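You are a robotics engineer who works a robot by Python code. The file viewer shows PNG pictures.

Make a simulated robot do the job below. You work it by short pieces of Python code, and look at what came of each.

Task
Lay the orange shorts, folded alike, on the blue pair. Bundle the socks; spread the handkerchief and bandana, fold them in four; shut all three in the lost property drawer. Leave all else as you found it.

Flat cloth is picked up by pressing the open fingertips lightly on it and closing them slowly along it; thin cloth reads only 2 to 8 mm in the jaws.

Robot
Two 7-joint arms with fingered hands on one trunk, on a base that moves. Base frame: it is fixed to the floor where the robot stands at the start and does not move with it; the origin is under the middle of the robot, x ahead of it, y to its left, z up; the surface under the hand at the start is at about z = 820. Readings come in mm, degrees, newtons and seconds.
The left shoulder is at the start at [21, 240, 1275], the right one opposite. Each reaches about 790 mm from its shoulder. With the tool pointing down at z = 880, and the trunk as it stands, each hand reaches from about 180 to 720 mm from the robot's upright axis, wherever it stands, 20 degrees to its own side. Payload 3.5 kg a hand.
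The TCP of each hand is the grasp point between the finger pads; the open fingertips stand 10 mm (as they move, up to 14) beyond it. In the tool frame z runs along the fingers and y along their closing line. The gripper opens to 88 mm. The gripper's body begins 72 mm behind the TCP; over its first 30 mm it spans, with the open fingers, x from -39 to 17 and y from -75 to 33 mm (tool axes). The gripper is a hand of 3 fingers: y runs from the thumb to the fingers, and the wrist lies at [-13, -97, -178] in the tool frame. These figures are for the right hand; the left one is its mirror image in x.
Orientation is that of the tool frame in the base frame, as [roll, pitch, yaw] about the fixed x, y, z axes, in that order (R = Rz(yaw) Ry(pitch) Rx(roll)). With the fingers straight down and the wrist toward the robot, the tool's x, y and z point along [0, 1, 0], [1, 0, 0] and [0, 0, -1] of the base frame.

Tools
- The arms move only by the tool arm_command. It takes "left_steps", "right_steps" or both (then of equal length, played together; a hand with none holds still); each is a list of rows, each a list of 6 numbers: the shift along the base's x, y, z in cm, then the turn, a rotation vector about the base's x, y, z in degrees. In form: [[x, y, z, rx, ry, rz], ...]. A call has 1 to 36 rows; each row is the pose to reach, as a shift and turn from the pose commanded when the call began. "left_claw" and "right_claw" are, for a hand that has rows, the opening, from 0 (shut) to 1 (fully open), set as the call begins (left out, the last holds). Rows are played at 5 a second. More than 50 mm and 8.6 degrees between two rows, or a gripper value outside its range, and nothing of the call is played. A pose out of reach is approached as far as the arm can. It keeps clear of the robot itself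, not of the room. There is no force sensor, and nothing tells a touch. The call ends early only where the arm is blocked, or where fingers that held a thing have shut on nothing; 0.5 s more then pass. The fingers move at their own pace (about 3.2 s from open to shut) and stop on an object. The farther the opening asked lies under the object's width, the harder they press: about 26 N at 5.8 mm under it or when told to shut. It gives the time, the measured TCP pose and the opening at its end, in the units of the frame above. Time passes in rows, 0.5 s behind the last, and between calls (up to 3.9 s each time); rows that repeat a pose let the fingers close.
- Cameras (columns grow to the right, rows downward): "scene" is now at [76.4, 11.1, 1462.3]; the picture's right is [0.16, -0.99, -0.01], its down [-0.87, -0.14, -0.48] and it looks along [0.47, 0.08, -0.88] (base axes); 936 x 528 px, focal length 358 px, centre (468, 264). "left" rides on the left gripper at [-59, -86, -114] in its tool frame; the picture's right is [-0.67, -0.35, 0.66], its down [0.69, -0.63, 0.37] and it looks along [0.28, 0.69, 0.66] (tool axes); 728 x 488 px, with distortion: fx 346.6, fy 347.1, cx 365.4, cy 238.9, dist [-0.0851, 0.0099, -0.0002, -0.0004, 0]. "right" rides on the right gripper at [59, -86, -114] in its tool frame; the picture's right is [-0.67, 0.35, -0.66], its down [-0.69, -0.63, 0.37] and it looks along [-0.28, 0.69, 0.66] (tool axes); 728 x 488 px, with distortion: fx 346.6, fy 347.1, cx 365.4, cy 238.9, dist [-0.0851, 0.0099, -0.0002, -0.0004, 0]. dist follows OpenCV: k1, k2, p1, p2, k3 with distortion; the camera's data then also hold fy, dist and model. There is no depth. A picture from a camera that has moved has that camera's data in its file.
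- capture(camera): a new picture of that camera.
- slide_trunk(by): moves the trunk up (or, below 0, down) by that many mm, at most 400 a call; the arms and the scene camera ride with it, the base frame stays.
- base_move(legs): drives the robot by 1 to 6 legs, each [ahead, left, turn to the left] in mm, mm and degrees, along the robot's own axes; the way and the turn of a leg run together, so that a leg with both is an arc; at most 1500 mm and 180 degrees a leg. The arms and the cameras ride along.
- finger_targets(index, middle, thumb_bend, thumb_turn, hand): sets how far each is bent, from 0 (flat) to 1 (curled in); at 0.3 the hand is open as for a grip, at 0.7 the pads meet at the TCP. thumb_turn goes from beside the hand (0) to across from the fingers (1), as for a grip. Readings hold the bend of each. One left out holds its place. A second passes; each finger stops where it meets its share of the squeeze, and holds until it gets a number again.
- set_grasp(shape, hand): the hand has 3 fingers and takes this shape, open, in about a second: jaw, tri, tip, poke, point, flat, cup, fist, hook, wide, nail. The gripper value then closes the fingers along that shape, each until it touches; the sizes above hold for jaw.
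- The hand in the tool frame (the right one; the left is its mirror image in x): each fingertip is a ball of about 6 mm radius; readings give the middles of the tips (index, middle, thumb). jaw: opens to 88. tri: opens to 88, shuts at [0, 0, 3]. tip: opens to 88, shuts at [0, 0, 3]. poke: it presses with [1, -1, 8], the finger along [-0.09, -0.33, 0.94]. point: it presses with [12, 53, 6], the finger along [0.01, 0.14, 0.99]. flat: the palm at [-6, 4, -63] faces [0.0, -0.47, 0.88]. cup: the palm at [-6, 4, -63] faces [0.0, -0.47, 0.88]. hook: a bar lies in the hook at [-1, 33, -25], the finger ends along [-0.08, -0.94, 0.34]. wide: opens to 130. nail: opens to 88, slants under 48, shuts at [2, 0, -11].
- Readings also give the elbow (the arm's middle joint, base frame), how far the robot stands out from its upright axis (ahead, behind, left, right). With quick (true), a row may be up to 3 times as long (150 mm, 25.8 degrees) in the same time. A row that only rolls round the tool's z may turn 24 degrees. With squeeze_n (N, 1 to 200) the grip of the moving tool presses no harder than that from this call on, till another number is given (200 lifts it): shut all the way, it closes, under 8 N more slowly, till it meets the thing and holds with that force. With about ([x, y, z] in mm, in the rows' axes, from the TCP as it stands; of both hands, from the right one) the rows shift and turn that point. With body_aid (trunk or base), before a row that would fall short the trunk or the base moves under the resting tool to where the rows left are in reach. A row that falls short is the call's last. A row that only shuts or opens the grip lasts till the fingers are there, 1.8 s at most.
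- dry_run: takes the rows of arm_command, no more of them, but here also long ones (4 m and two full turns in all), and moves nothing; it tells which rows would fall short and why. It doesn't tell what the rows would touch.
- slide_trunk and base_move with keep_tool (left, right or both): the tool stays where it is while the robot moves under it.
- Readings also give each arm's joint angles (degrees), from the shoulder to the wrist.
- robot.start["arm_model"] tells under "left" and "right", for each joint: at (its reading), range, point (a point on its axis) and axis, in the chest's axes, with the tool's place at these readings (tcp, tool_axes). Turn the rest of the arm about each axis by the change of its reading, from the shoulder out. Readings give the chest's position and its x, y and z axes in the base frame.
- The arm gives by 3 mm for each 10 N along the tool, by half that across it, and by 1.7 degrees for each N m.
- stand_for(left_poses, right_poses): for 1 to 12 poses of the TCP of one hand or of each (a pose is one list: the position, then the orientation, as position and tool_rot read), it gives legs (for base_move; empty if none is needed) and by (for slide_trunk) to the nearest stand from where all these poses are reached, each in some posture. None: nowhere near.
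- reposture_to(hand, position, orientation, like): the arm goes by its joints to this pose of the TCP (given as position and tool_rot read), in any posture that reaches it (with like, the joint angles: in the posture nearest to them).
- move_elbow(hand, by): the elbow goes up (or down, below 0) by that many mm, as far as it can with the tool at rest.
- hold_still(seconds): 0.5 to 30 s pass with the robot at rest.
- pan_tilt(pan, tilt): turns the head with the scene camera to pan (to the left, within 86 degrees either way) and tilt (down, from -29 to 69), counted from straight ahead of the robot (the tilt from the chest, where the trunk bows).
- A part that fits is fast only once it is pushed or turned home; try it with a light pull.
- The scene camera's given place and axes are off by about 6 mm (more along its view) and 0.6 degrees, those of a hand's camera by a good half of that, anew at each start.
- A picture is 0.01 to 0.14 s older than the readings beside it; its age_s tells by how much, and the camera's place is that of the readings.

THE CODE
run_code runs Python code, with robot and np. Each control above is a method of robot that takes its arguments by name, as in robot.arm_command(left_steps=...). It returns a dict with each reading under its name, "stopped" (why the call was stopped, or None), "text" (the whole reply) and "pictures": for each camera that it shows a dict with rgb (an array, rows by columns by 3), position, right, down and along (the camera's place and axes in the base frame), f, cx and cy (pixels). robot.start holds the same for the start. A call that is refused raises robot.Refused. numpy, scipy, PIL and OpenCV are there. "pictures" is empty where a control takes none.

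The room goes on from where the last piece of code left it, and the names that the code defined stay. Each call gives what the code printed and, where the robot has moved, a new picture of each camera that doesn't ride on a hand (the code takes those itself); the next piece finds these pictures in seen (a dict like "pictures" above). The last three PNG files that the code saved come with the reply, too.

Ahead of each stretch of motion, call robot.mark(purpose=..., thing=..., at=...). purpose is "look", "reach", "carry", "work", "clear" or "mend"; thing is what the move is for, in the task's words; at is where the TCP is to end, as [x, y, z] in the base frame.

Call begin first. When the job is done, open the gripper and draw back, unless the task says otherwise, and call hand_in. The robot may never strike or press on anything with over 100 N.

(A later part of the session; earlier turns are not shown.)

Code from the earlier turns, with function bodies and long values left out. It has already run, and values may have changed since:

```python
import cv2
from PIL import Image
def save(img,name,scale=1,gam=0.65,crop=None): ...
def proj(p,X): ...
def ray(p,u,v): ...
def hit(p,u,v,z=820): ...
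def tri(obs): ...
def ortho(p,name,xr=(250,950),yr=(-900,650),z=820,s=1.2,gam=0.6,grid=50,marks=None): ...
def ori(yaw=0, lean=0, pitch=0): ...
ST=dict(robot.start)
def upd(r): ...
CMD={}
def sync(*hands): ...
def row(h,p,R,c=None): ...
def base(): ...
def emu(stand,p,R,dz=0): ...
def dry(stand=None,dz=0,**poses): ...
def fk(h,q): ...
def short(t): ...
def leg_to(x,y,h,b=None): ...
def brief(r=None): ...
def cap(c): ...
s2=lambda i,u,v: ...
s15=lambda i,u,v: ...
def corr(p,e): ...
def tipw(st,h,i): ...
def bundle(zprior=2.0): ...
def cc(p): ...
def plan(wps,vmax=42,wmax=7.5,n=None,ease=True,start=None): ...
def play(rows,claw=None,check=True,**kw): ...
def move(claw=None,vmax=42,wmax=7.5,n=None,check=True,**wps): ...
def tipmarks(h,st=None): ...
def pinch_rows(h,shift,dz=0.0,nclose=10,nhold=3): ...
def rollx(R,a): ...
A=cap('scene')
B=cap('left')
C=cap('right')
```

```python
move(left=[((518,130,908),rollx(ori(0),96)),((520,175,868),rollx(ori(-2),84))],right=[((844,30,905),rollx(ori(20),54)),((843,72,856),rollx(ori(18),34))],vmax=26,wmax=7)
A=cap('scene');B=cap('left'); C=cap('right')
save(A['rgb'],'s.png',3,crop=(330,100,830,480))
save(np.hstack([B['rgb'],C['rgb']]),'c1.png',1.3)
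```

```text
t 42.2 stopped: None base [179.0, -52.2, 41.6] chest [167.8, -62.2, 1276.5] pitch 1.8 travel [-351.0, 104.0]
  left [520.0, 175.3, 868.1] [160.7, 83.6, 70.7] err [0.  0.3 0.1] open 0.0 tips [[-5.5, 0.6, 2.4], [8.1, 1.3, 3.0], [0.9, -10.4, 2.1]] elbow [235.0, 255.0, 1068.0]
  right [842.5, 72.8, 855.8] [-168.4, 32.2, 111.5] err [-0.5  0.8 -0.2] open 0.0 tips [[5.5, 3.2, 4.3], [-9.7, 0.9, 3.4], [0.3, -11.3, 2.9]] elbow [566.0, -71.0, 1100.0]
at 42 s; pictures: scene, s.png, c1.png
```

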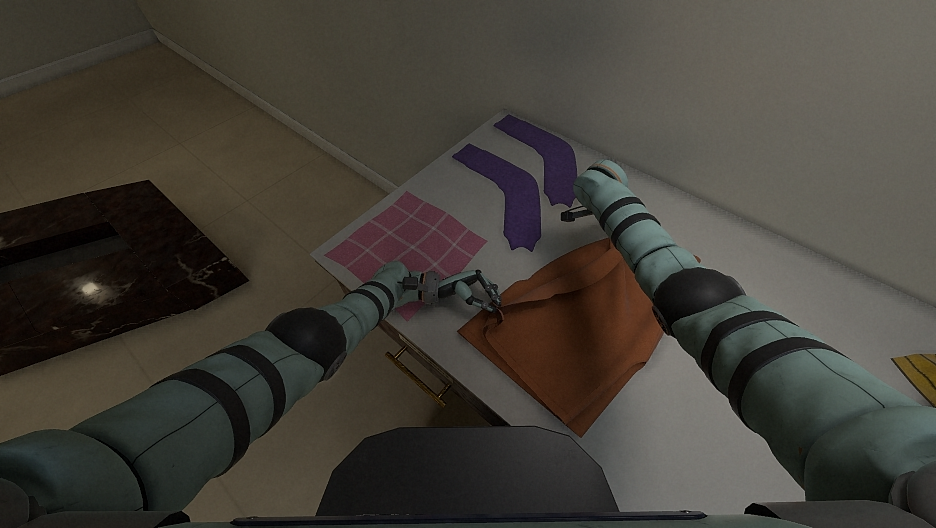

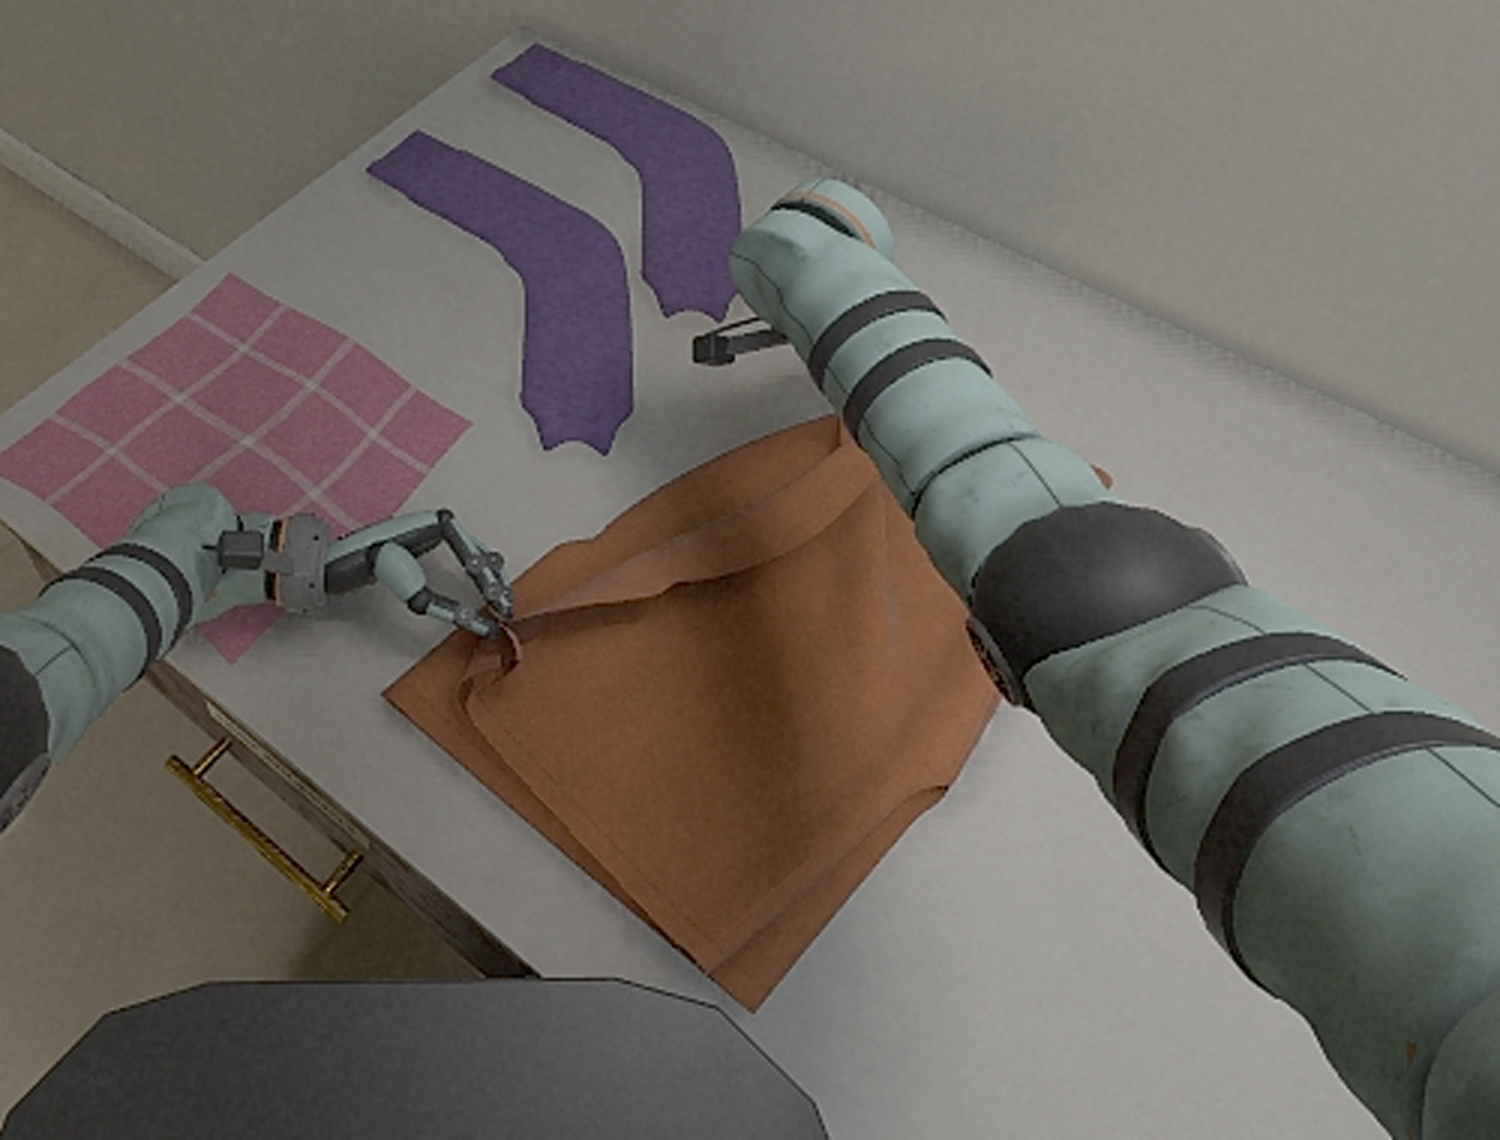

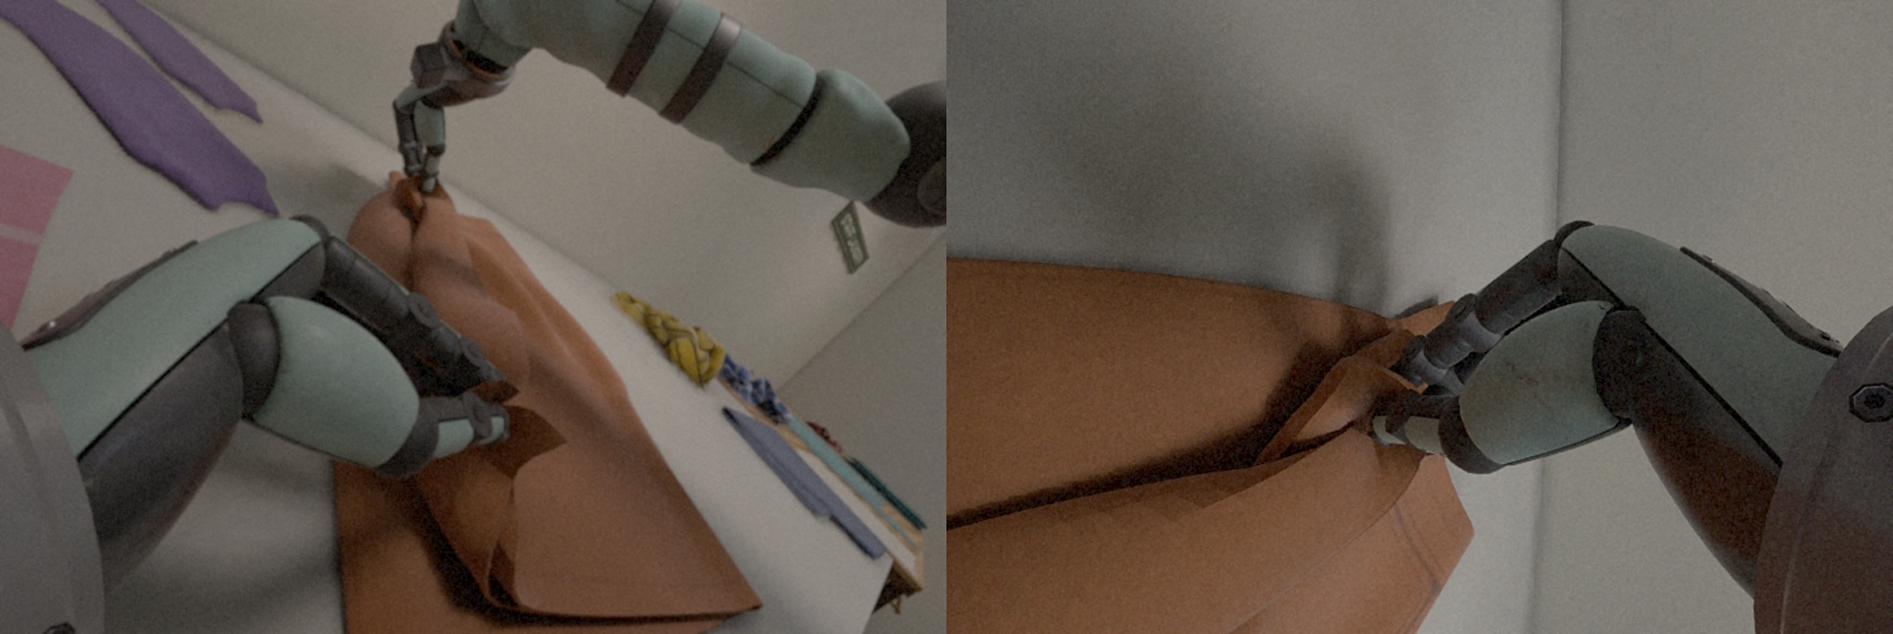

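```python
robot.mark(purpose="clear",thing="orange shorts, waist corner",at=[820,60,960])
p,R=CMD['right']
rows=[(p+np.array([2.0*min(i+1,6),0,0]),R) for i in range(7)]
rows+=plan({'right':[((850,80,890),rollx(ori(18),28)),((800,20,960),ori(25))]},vmax=35,start={'right':rows[-1]})['right']
play({'right':rows},claw={'right':0.62})
A=cap('scene');B=cap('left'); C=cap('right')
save(A['rgb'],'s.png',3,crop=(330,100,830,480))
save(np.hstack([B['rgb'],C['rgb']]),'c1.png',1.3)
```

```text
t 45.7 stopped: None base [179.1, -52.2, 41.6] chest [168.2, -62.5, 1276.3] pitch 1.8 travel [-351.0, 104.0]
  left [520.5, 175.2, 868.0] [161.6, 83.7, 71.6] err [0.5 0.2 0. ] open 0.0 tips [[-5.5, 0.6, 2.4], [8.1, 1.3, 3.0], [0.9, -10.4, 2.1]] elbow [237.0, 255.0, 1070.0]
  right [799.5, 20.0, 960.8] [179.9, 0.2, 115.1] err [-0.5  0.   0.8] open 55.3 tips [[5.2, 33.5, 4.1], [-8.7, 33.0, 3.0], [0.2, -33.7, 1.7]] elbow [524.0, -213.0, 1023.0]
at 46 s; pictures: scene, s.png, c1.png
```

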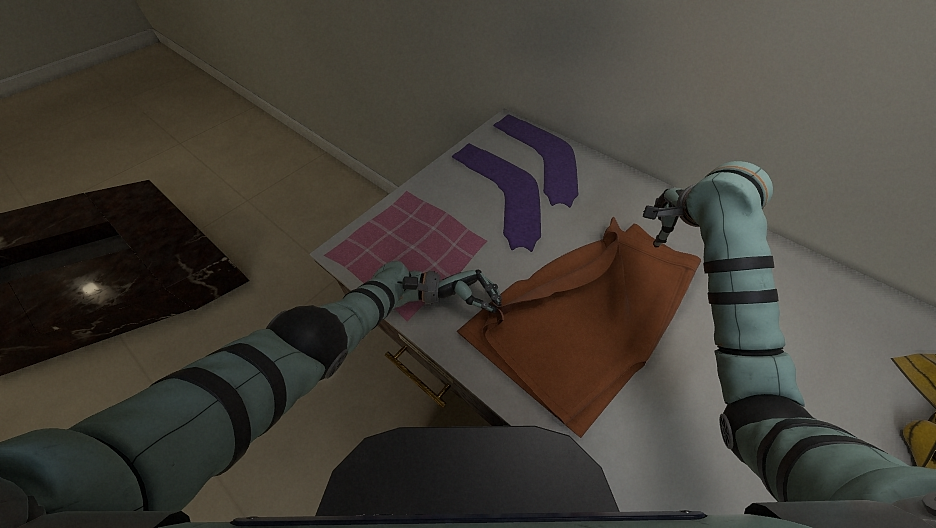

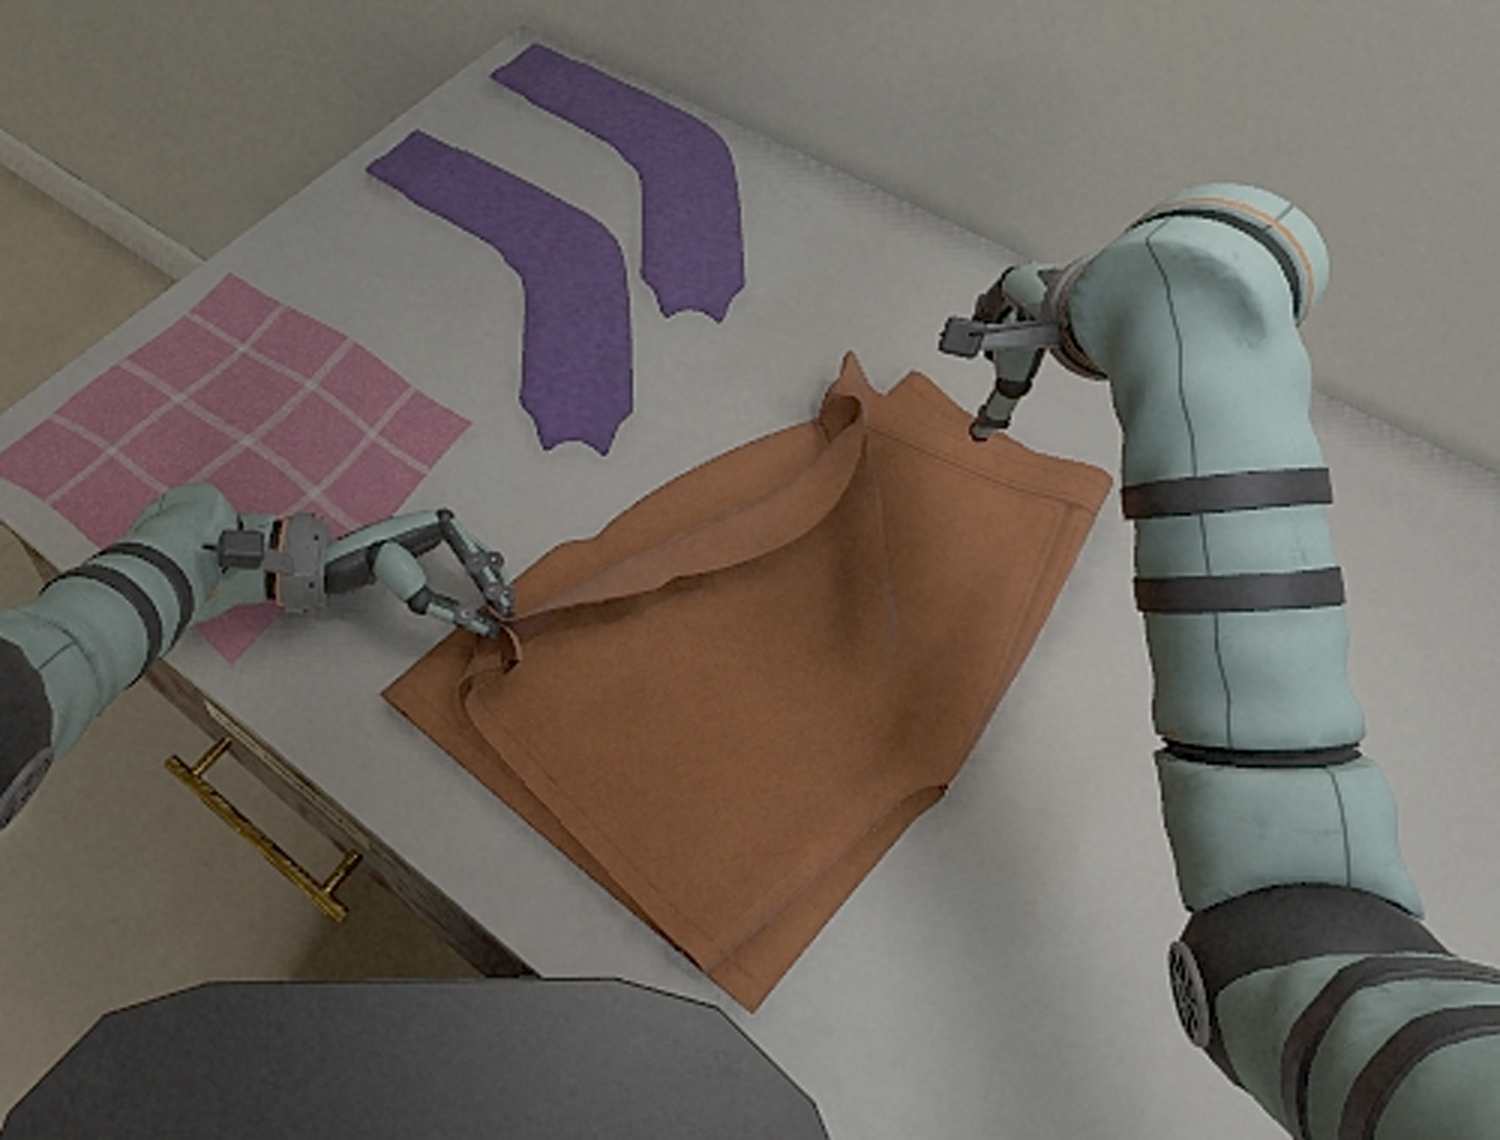

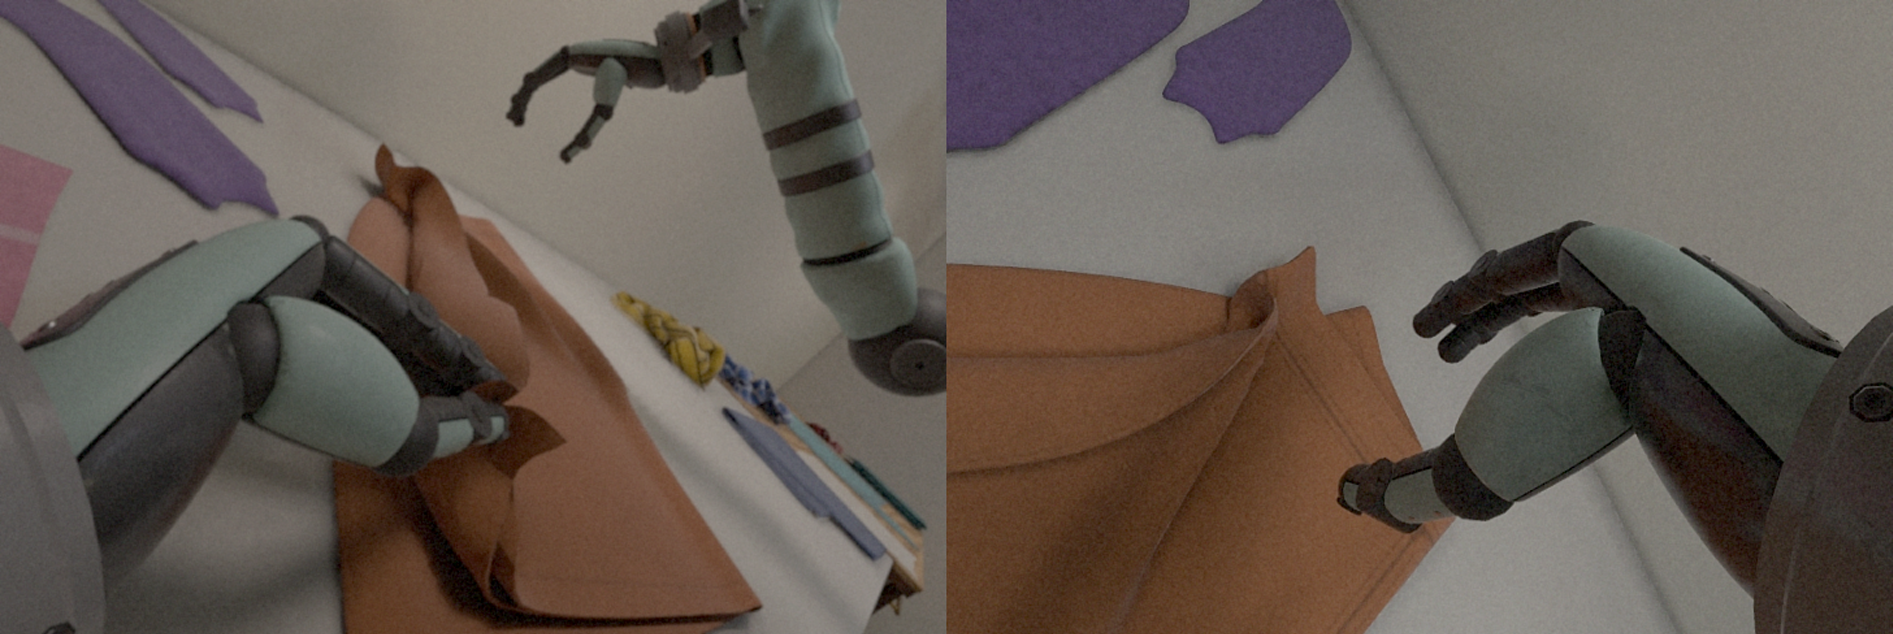

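```python
a=ortho(cc(A),'o1.png',xr=(400,960),yr=(-180,280),z=828,s=2.2,grid=25,marks=tipmarks('left'))
a=ortho(cc(C),'o2.png',xr=(400,960),yr=(-180,280),z=828,s=2.2,grid=25)
def sA(u,v,x0=330,y0=100,s=3): return (cc(A),(u+.5)/s-.5+x0,(v+.5)/s-.5+y0)
def sB(u,v): return (cc(B),(u+.5)/1.3-.5,(v+.5)/1.3-.5)
def sC(u,v): return (cc(C),(u+.5)/1.3-.5-728,(v+.5)/1.3-.5)
print('waist tip',tri([sA(851,350),sB(383,145),sC(1312,246)]))
print('notch',tri([sA(672,584),sB(487,296)]))
print('lower waist corner',tri([sA(917,371),sC(1365,307)]))
print('fold corner',tri([sA(1113,482),sB(492,219)]))
```

```text
code2:26: RuntimeWarning: overflow encountered in cast
  Y,X=np.meshgrid(ys,xs); uv=proj(p,np.stack([X,Y,np.full_like(X,z)],-1)).astype(np.float32)
waist tip (array([875.64378039, 113.83585965, 859.90579154]), [array([-0.4, -0.1]), array([ 0.1, -0.2]), array([0.6, 0.8])])
notch (array([619.54407331, 105.79605062, 858.70405357]), [array([ 0.1, -2. ]), array([1.7, 4.9])])
lower waist corner (array([901.27060169,  67.73616804, 849.31981517]), [array([-0.3, -0.4]), array([0.1, 1.2])])
fold corner (array([911.71186813, -82.45880364, 841.36272185]), [array([-0.5, -3.1]), array([1.4, 3.7])])
at 46 s; pictures: o1.png, o2.png
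```

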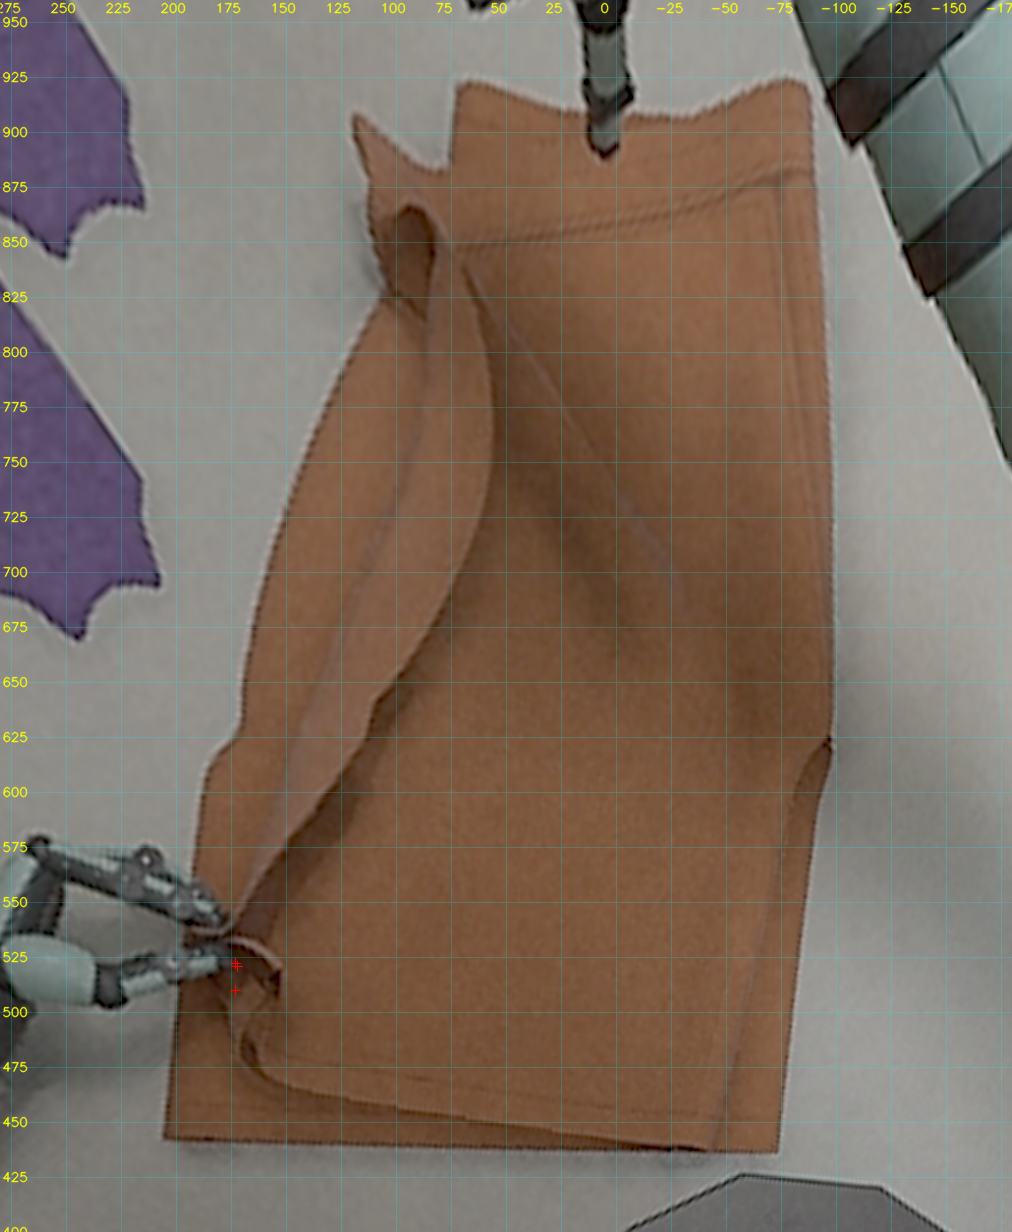

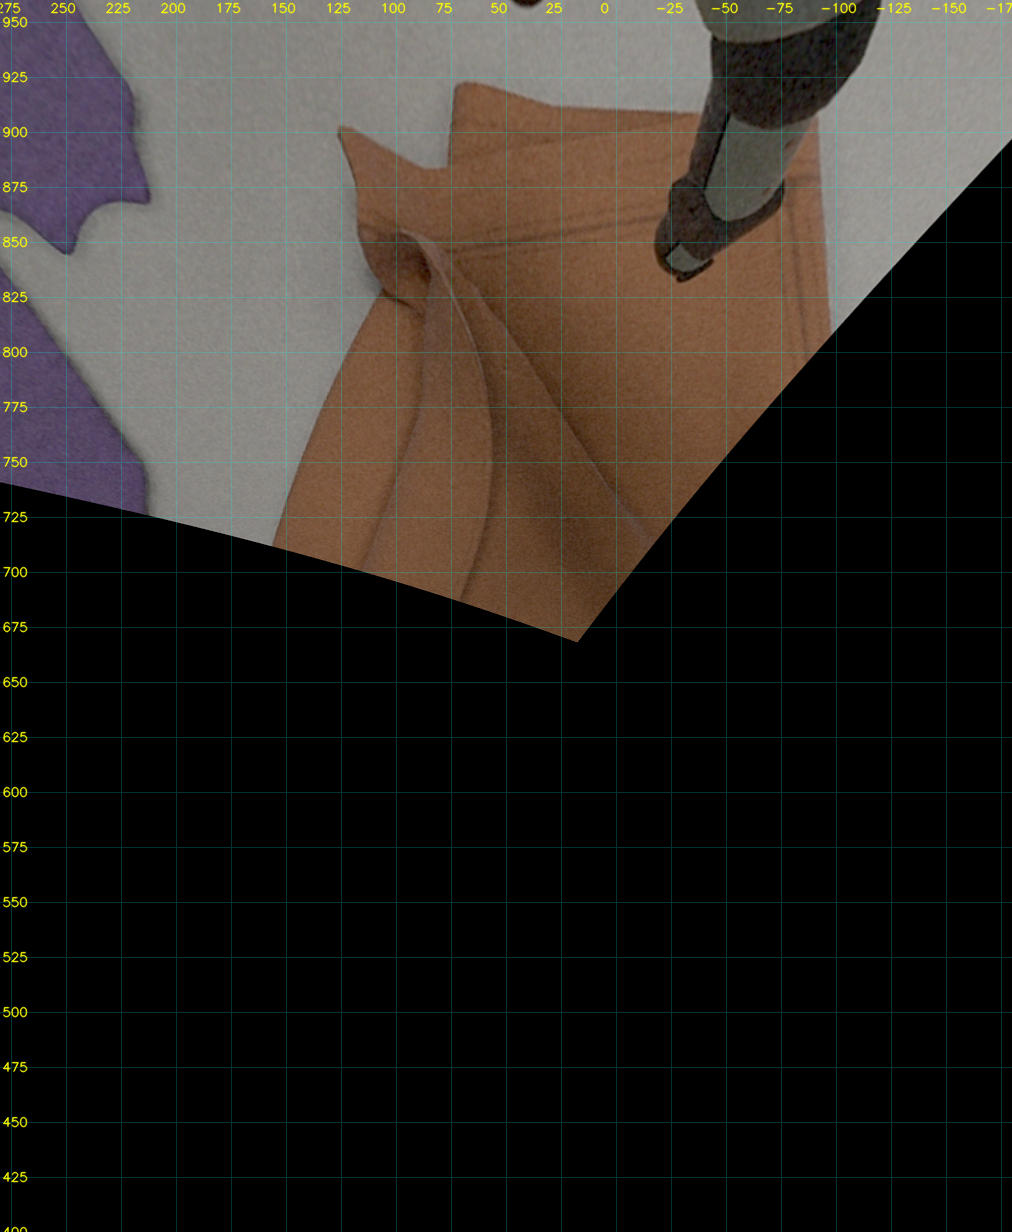

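```python
robot.mark(purpose="clear",thing="orange shorts, hem corner",at=[480,260,960])
p,R=CMD['left']
rows=[(p+np.array([-2.5*min(i+1,6),0,0]),R) for i in range(6)]
rows+=plan({'left':[((500,225,880),rollx(ori(0),76)),((480,290,960),rollx(ori(10),30))]},vmax=35,start={'left':rows[-1]})['left']
play({'left':rows},claw={'left':0.62})
A=cap('scene');B=cap('left'); C=cap('right')
save(A['rgb'],'s.png',3,crop=(330,100,830,480))
save(np.hstack([B['rgb'],C['rgb']]),'c1.png',1.3)
a=ortho(cc(A),'o1.png',xr=(400,960),yr=(-180,280),z=828,s=2.2,grid=25)
```

```text
t 49.2 stopped: None base [179.0, -52.2, 41.6] chest [167.4, -61.7, 1276.1] pitch 1.8 travel [-351.0, 104.0]
  left [479.2, 290.2, 960.4] [-174.4, 29.8, 101.6] err [-0.8  0.2  0.4] open 55.3 tips [[-4.8, 33.1, 3.9], [8.6, 32.6, 3.1], [1.1, -34.2, 2.5]] elbow [93.0, 388.0, 1098.0]
  right [799.3, 20.5, 961.2] [179.9, 0.2, 115.1] err [-0.7  0.5  1.2] open 55.3 tips [[5.2, 33.5, 4.1], [-8.7, 33.0, 3.0], [0.2, -33.7, 1.7]] elbow [524.0, -213.0, 1023.0]
at 49 s; pictures: scene, s.png, c1.png, o1.png
```

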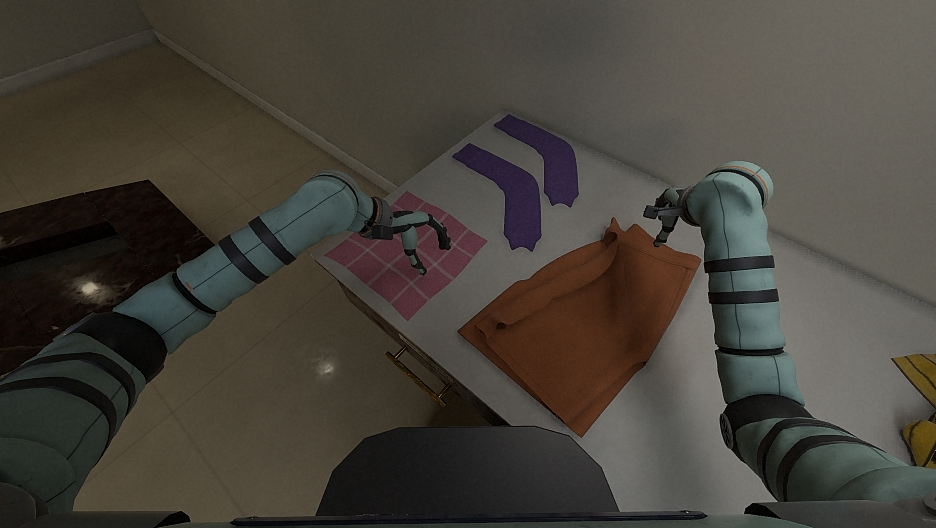

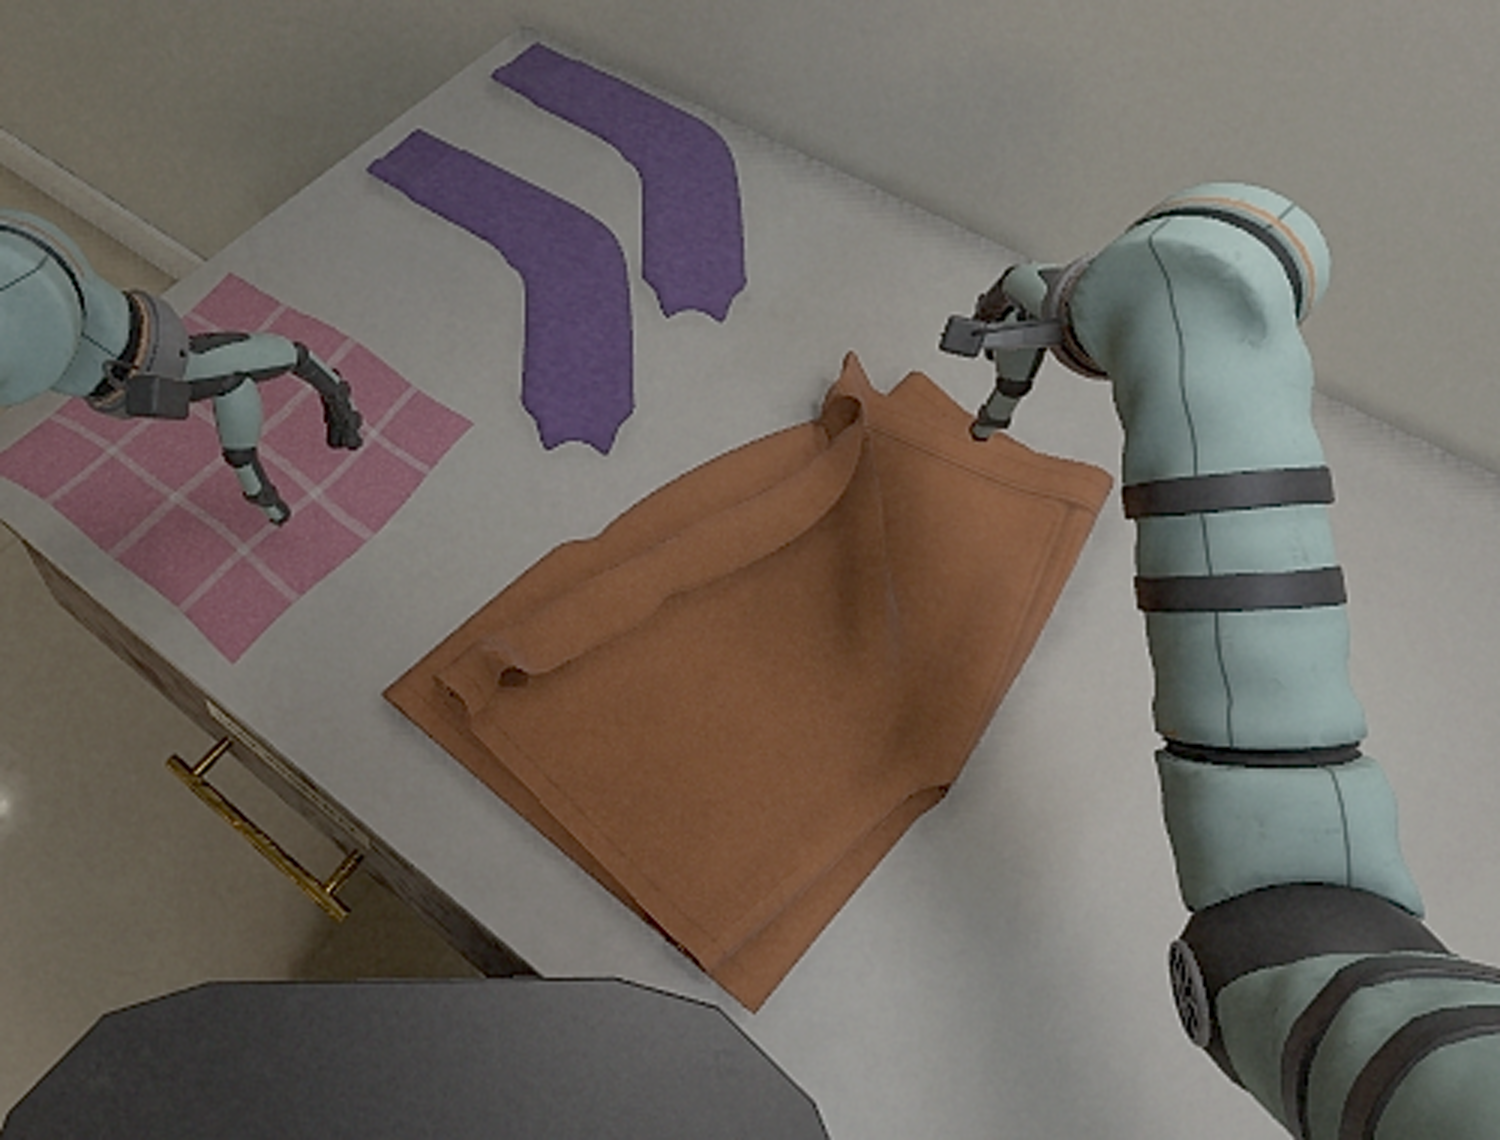

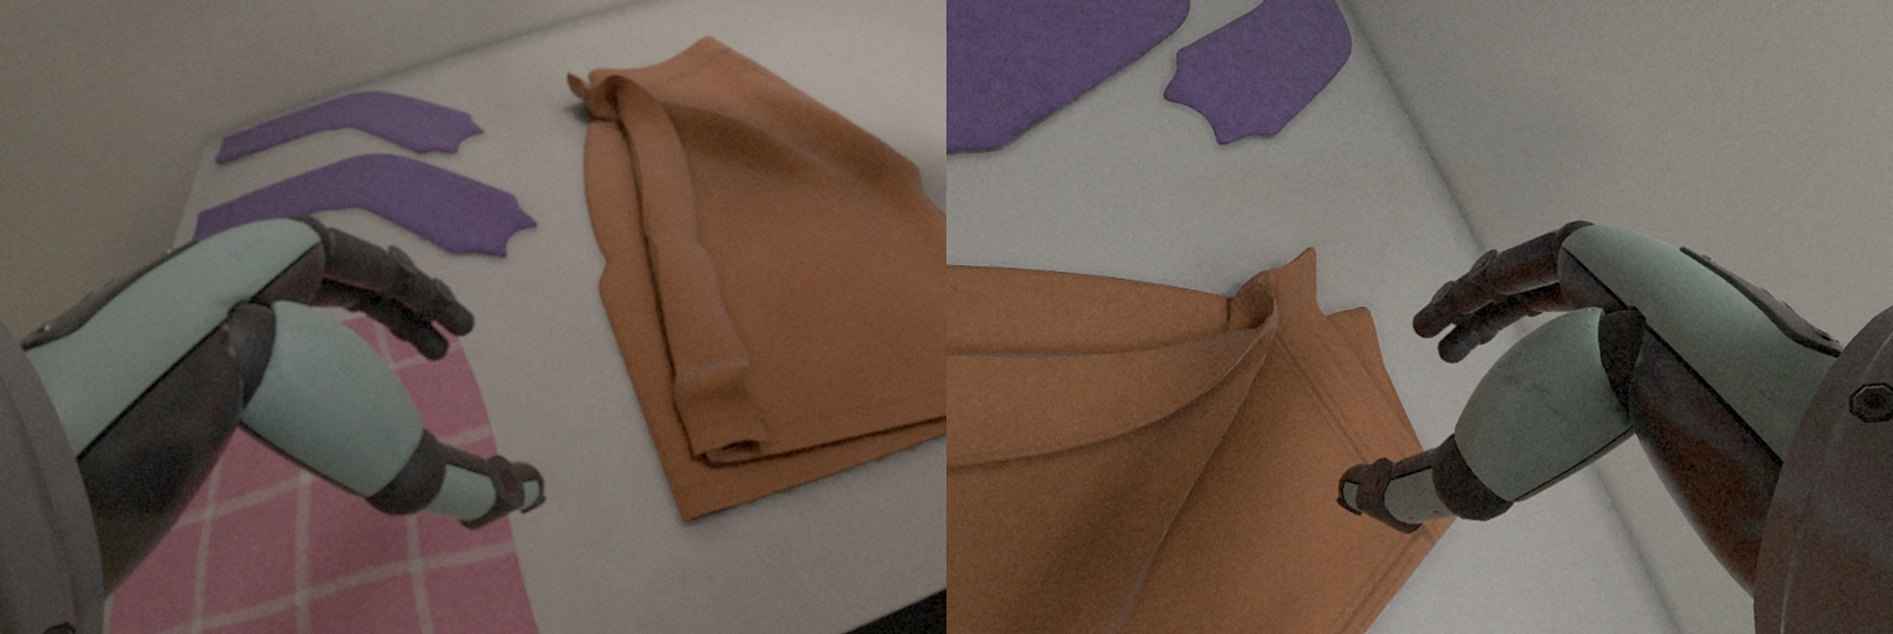

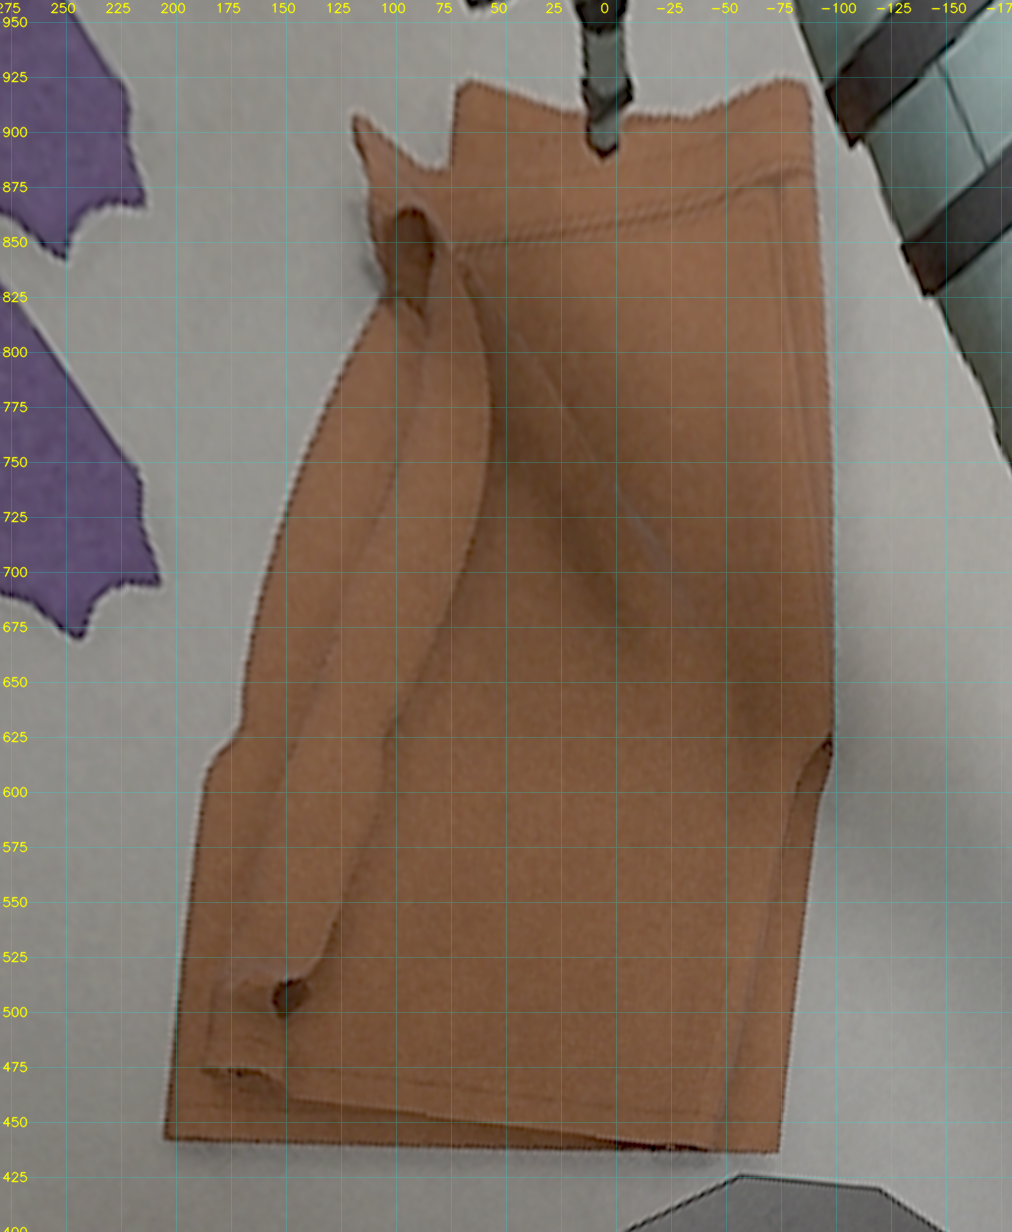

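```python
import warnings; warnings.filterwarnings('ignore')
def ortho_multi(ps,name,z,xr,yr,s=2.2,gam=0.6,grid=25,marks=None,clahe=True):
    ims=[]
    for p in ps:
        ortho(cc(p),'/tmp/t.png',xr=xr,yr=yr,z=z,s=s,gam=gam,grid=grid,marks=marks); ims.append(np.array(Image.open('/tmp/t.png')))
    im=np.hstack(ims)
    if clahe:
        lab=cv2.cvtColor(im,cv2.COLOR_RGB2LAB); lab[...,0]=cv2.createCLAHE(2.5,(6,3)).apply(lab[...,0]); im=cv2.cvtColor(lab,cv2.COLOR_LAB2RGB)
    Image.fromarray(im).save(name)
ortho_multi([A,B,C],'o1.png',828,(420,930),(-30,230),s=2.3)
print(A['position'],B['position'],C['position'])
```

```text
[ 244.5    6.5 1470.4] [ 404.6  284.7 1094.5] [ 696.    37.6 1074.6]
at 49 s; pictures: t.png, o1.png
```

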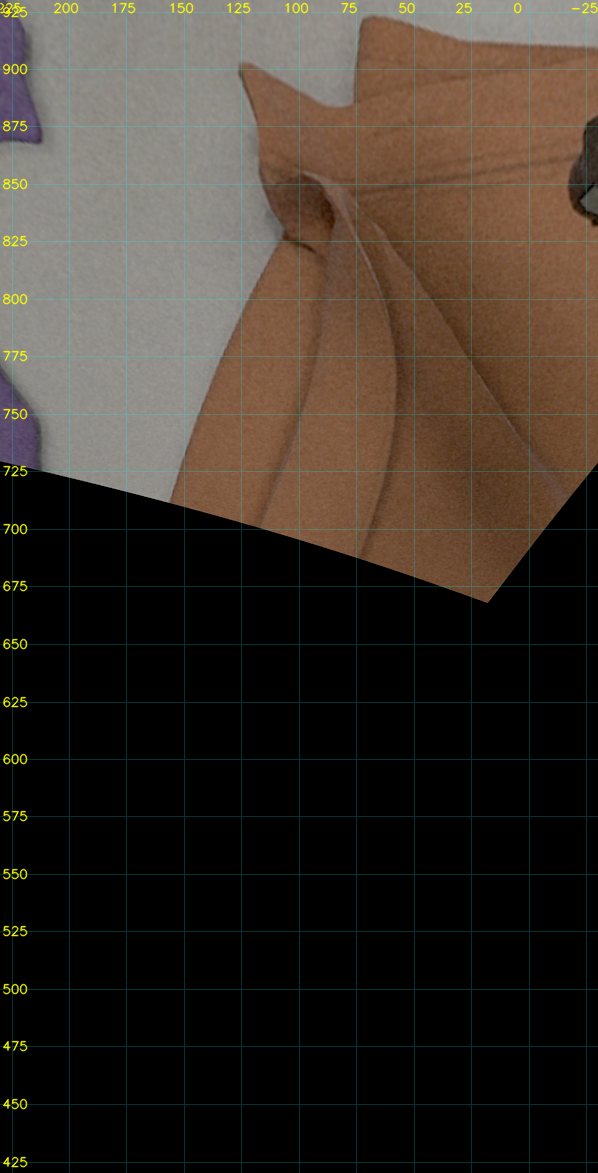

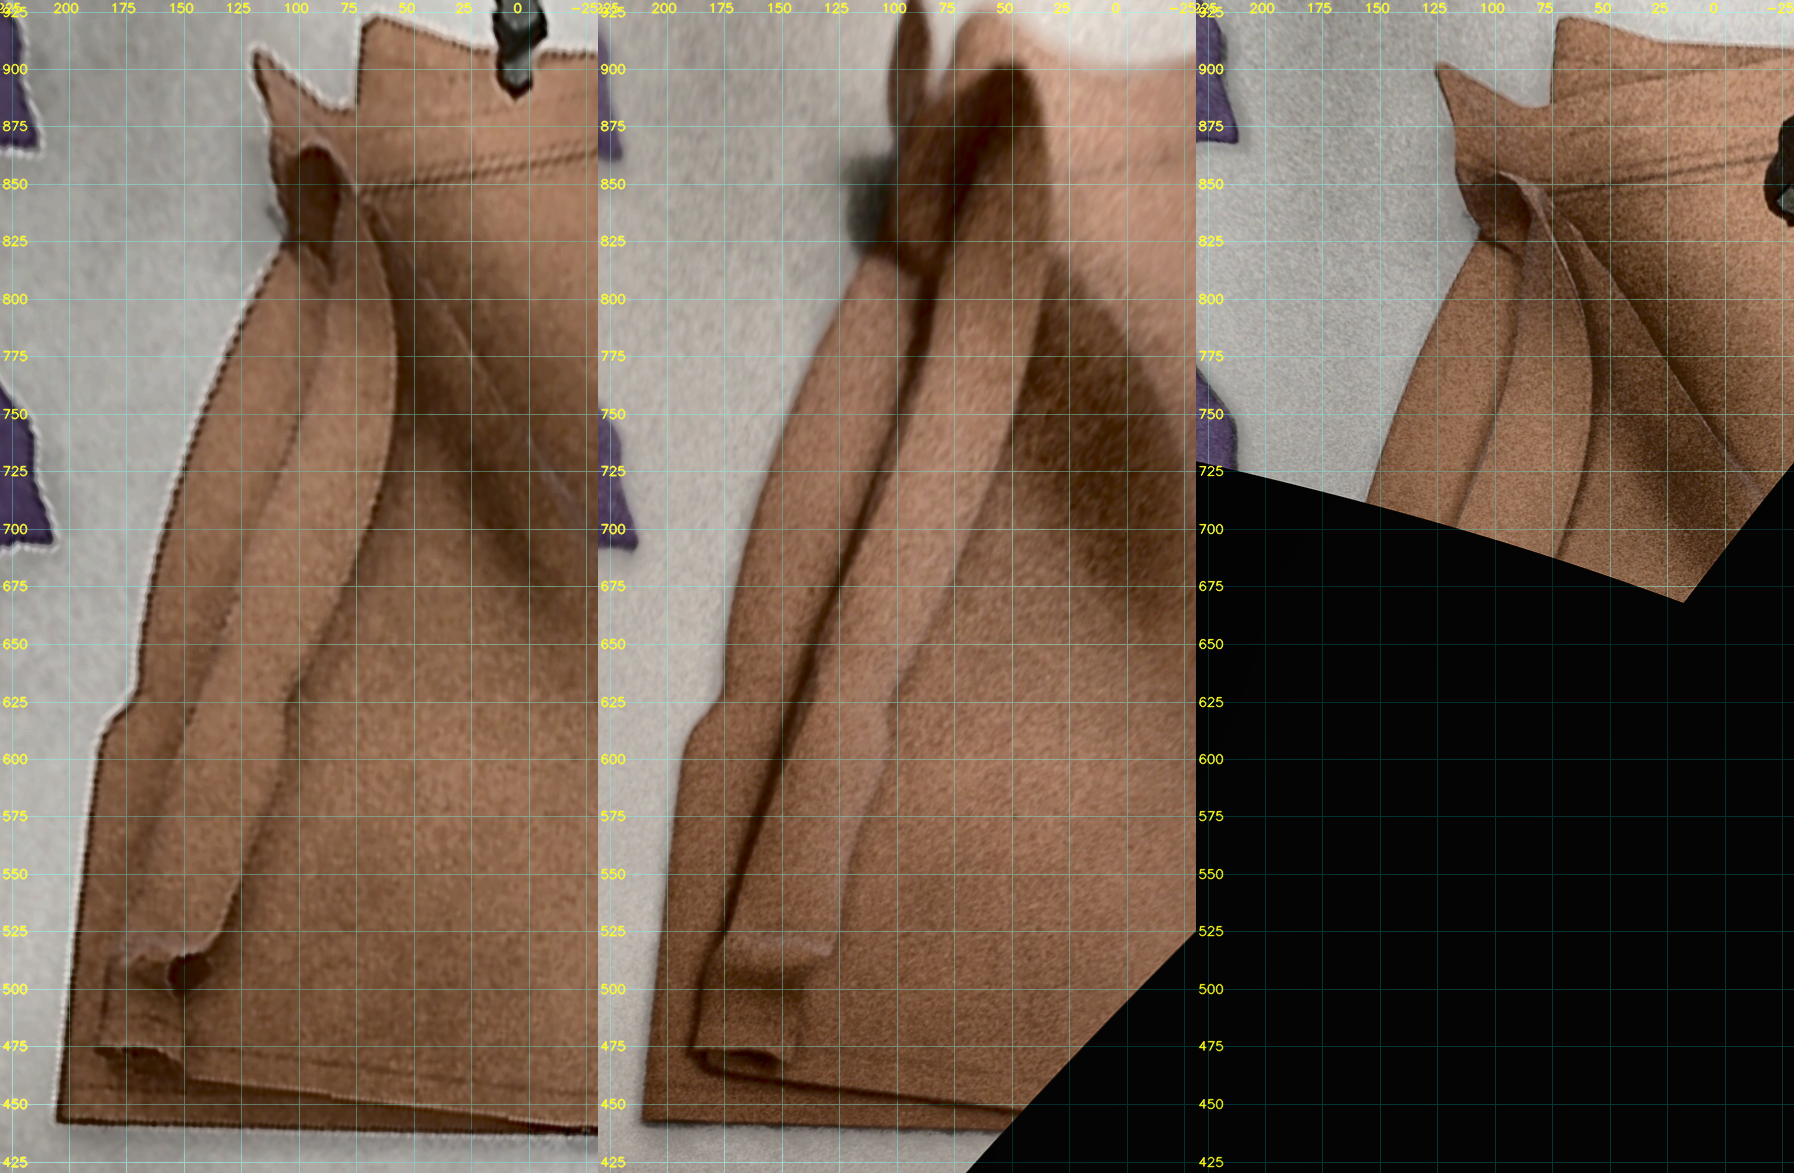

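```python
def tcp_for(h,i,X,R): return np.array(X,float)-R.apply(ST[h+'_fingertips'][i])
def th(X,R): return (tcp_for('right',2,X,R),R)
Rin=ori(20,-28,-22)
robot.mark(purpose="mend",thing="orange shorts, turned-back seam strip",at=[790,45,850])
w={'right':[th((770,22,875),Rin),th((765,28,834),Rin)],'left':[((420,320,985),ori(-35,10)),((370,330,990),ori(-72,0))]}
move(**w,vmax=30,wmax=7.3)
A=cap('scene');B=cap('left'); C=cap('right')
save(B['rgb'],'l.png',2,gam=0.5); save(C['rgb'],'r.png',1.5)
```

```text
t 53.3 stopped: None base [179.0, -52.3, 41.6] chest [160.6, -63.2, 1276.1] pitch 1.5 travel [-351.0, 104.0]
  left [368.6, 329.9, 990.3] [179.6, -0.3, 18.2] err [-1.4 -0.1  0.3] open 55.3 tips [[-4.8, 33.1, 3.9], [8.6, 32.6, 3.1], [1.1, -34.2, 2.5]] elbow [68.0, 420.0, 1143.0]
  right [799.5, 38.4, 842.3] [-158.9, -25.7, 100.0] err [ 4.3  0.4 19.6] open 52.4 tips [[5.3, 33.9, 2.8], [-9.0, 26.9, 0.8], [0.2, -33.7, 1.7]] elbow [534.0, -184.0, 1031.0]
at 53 s; pictures: scene, l.png, r.png
```

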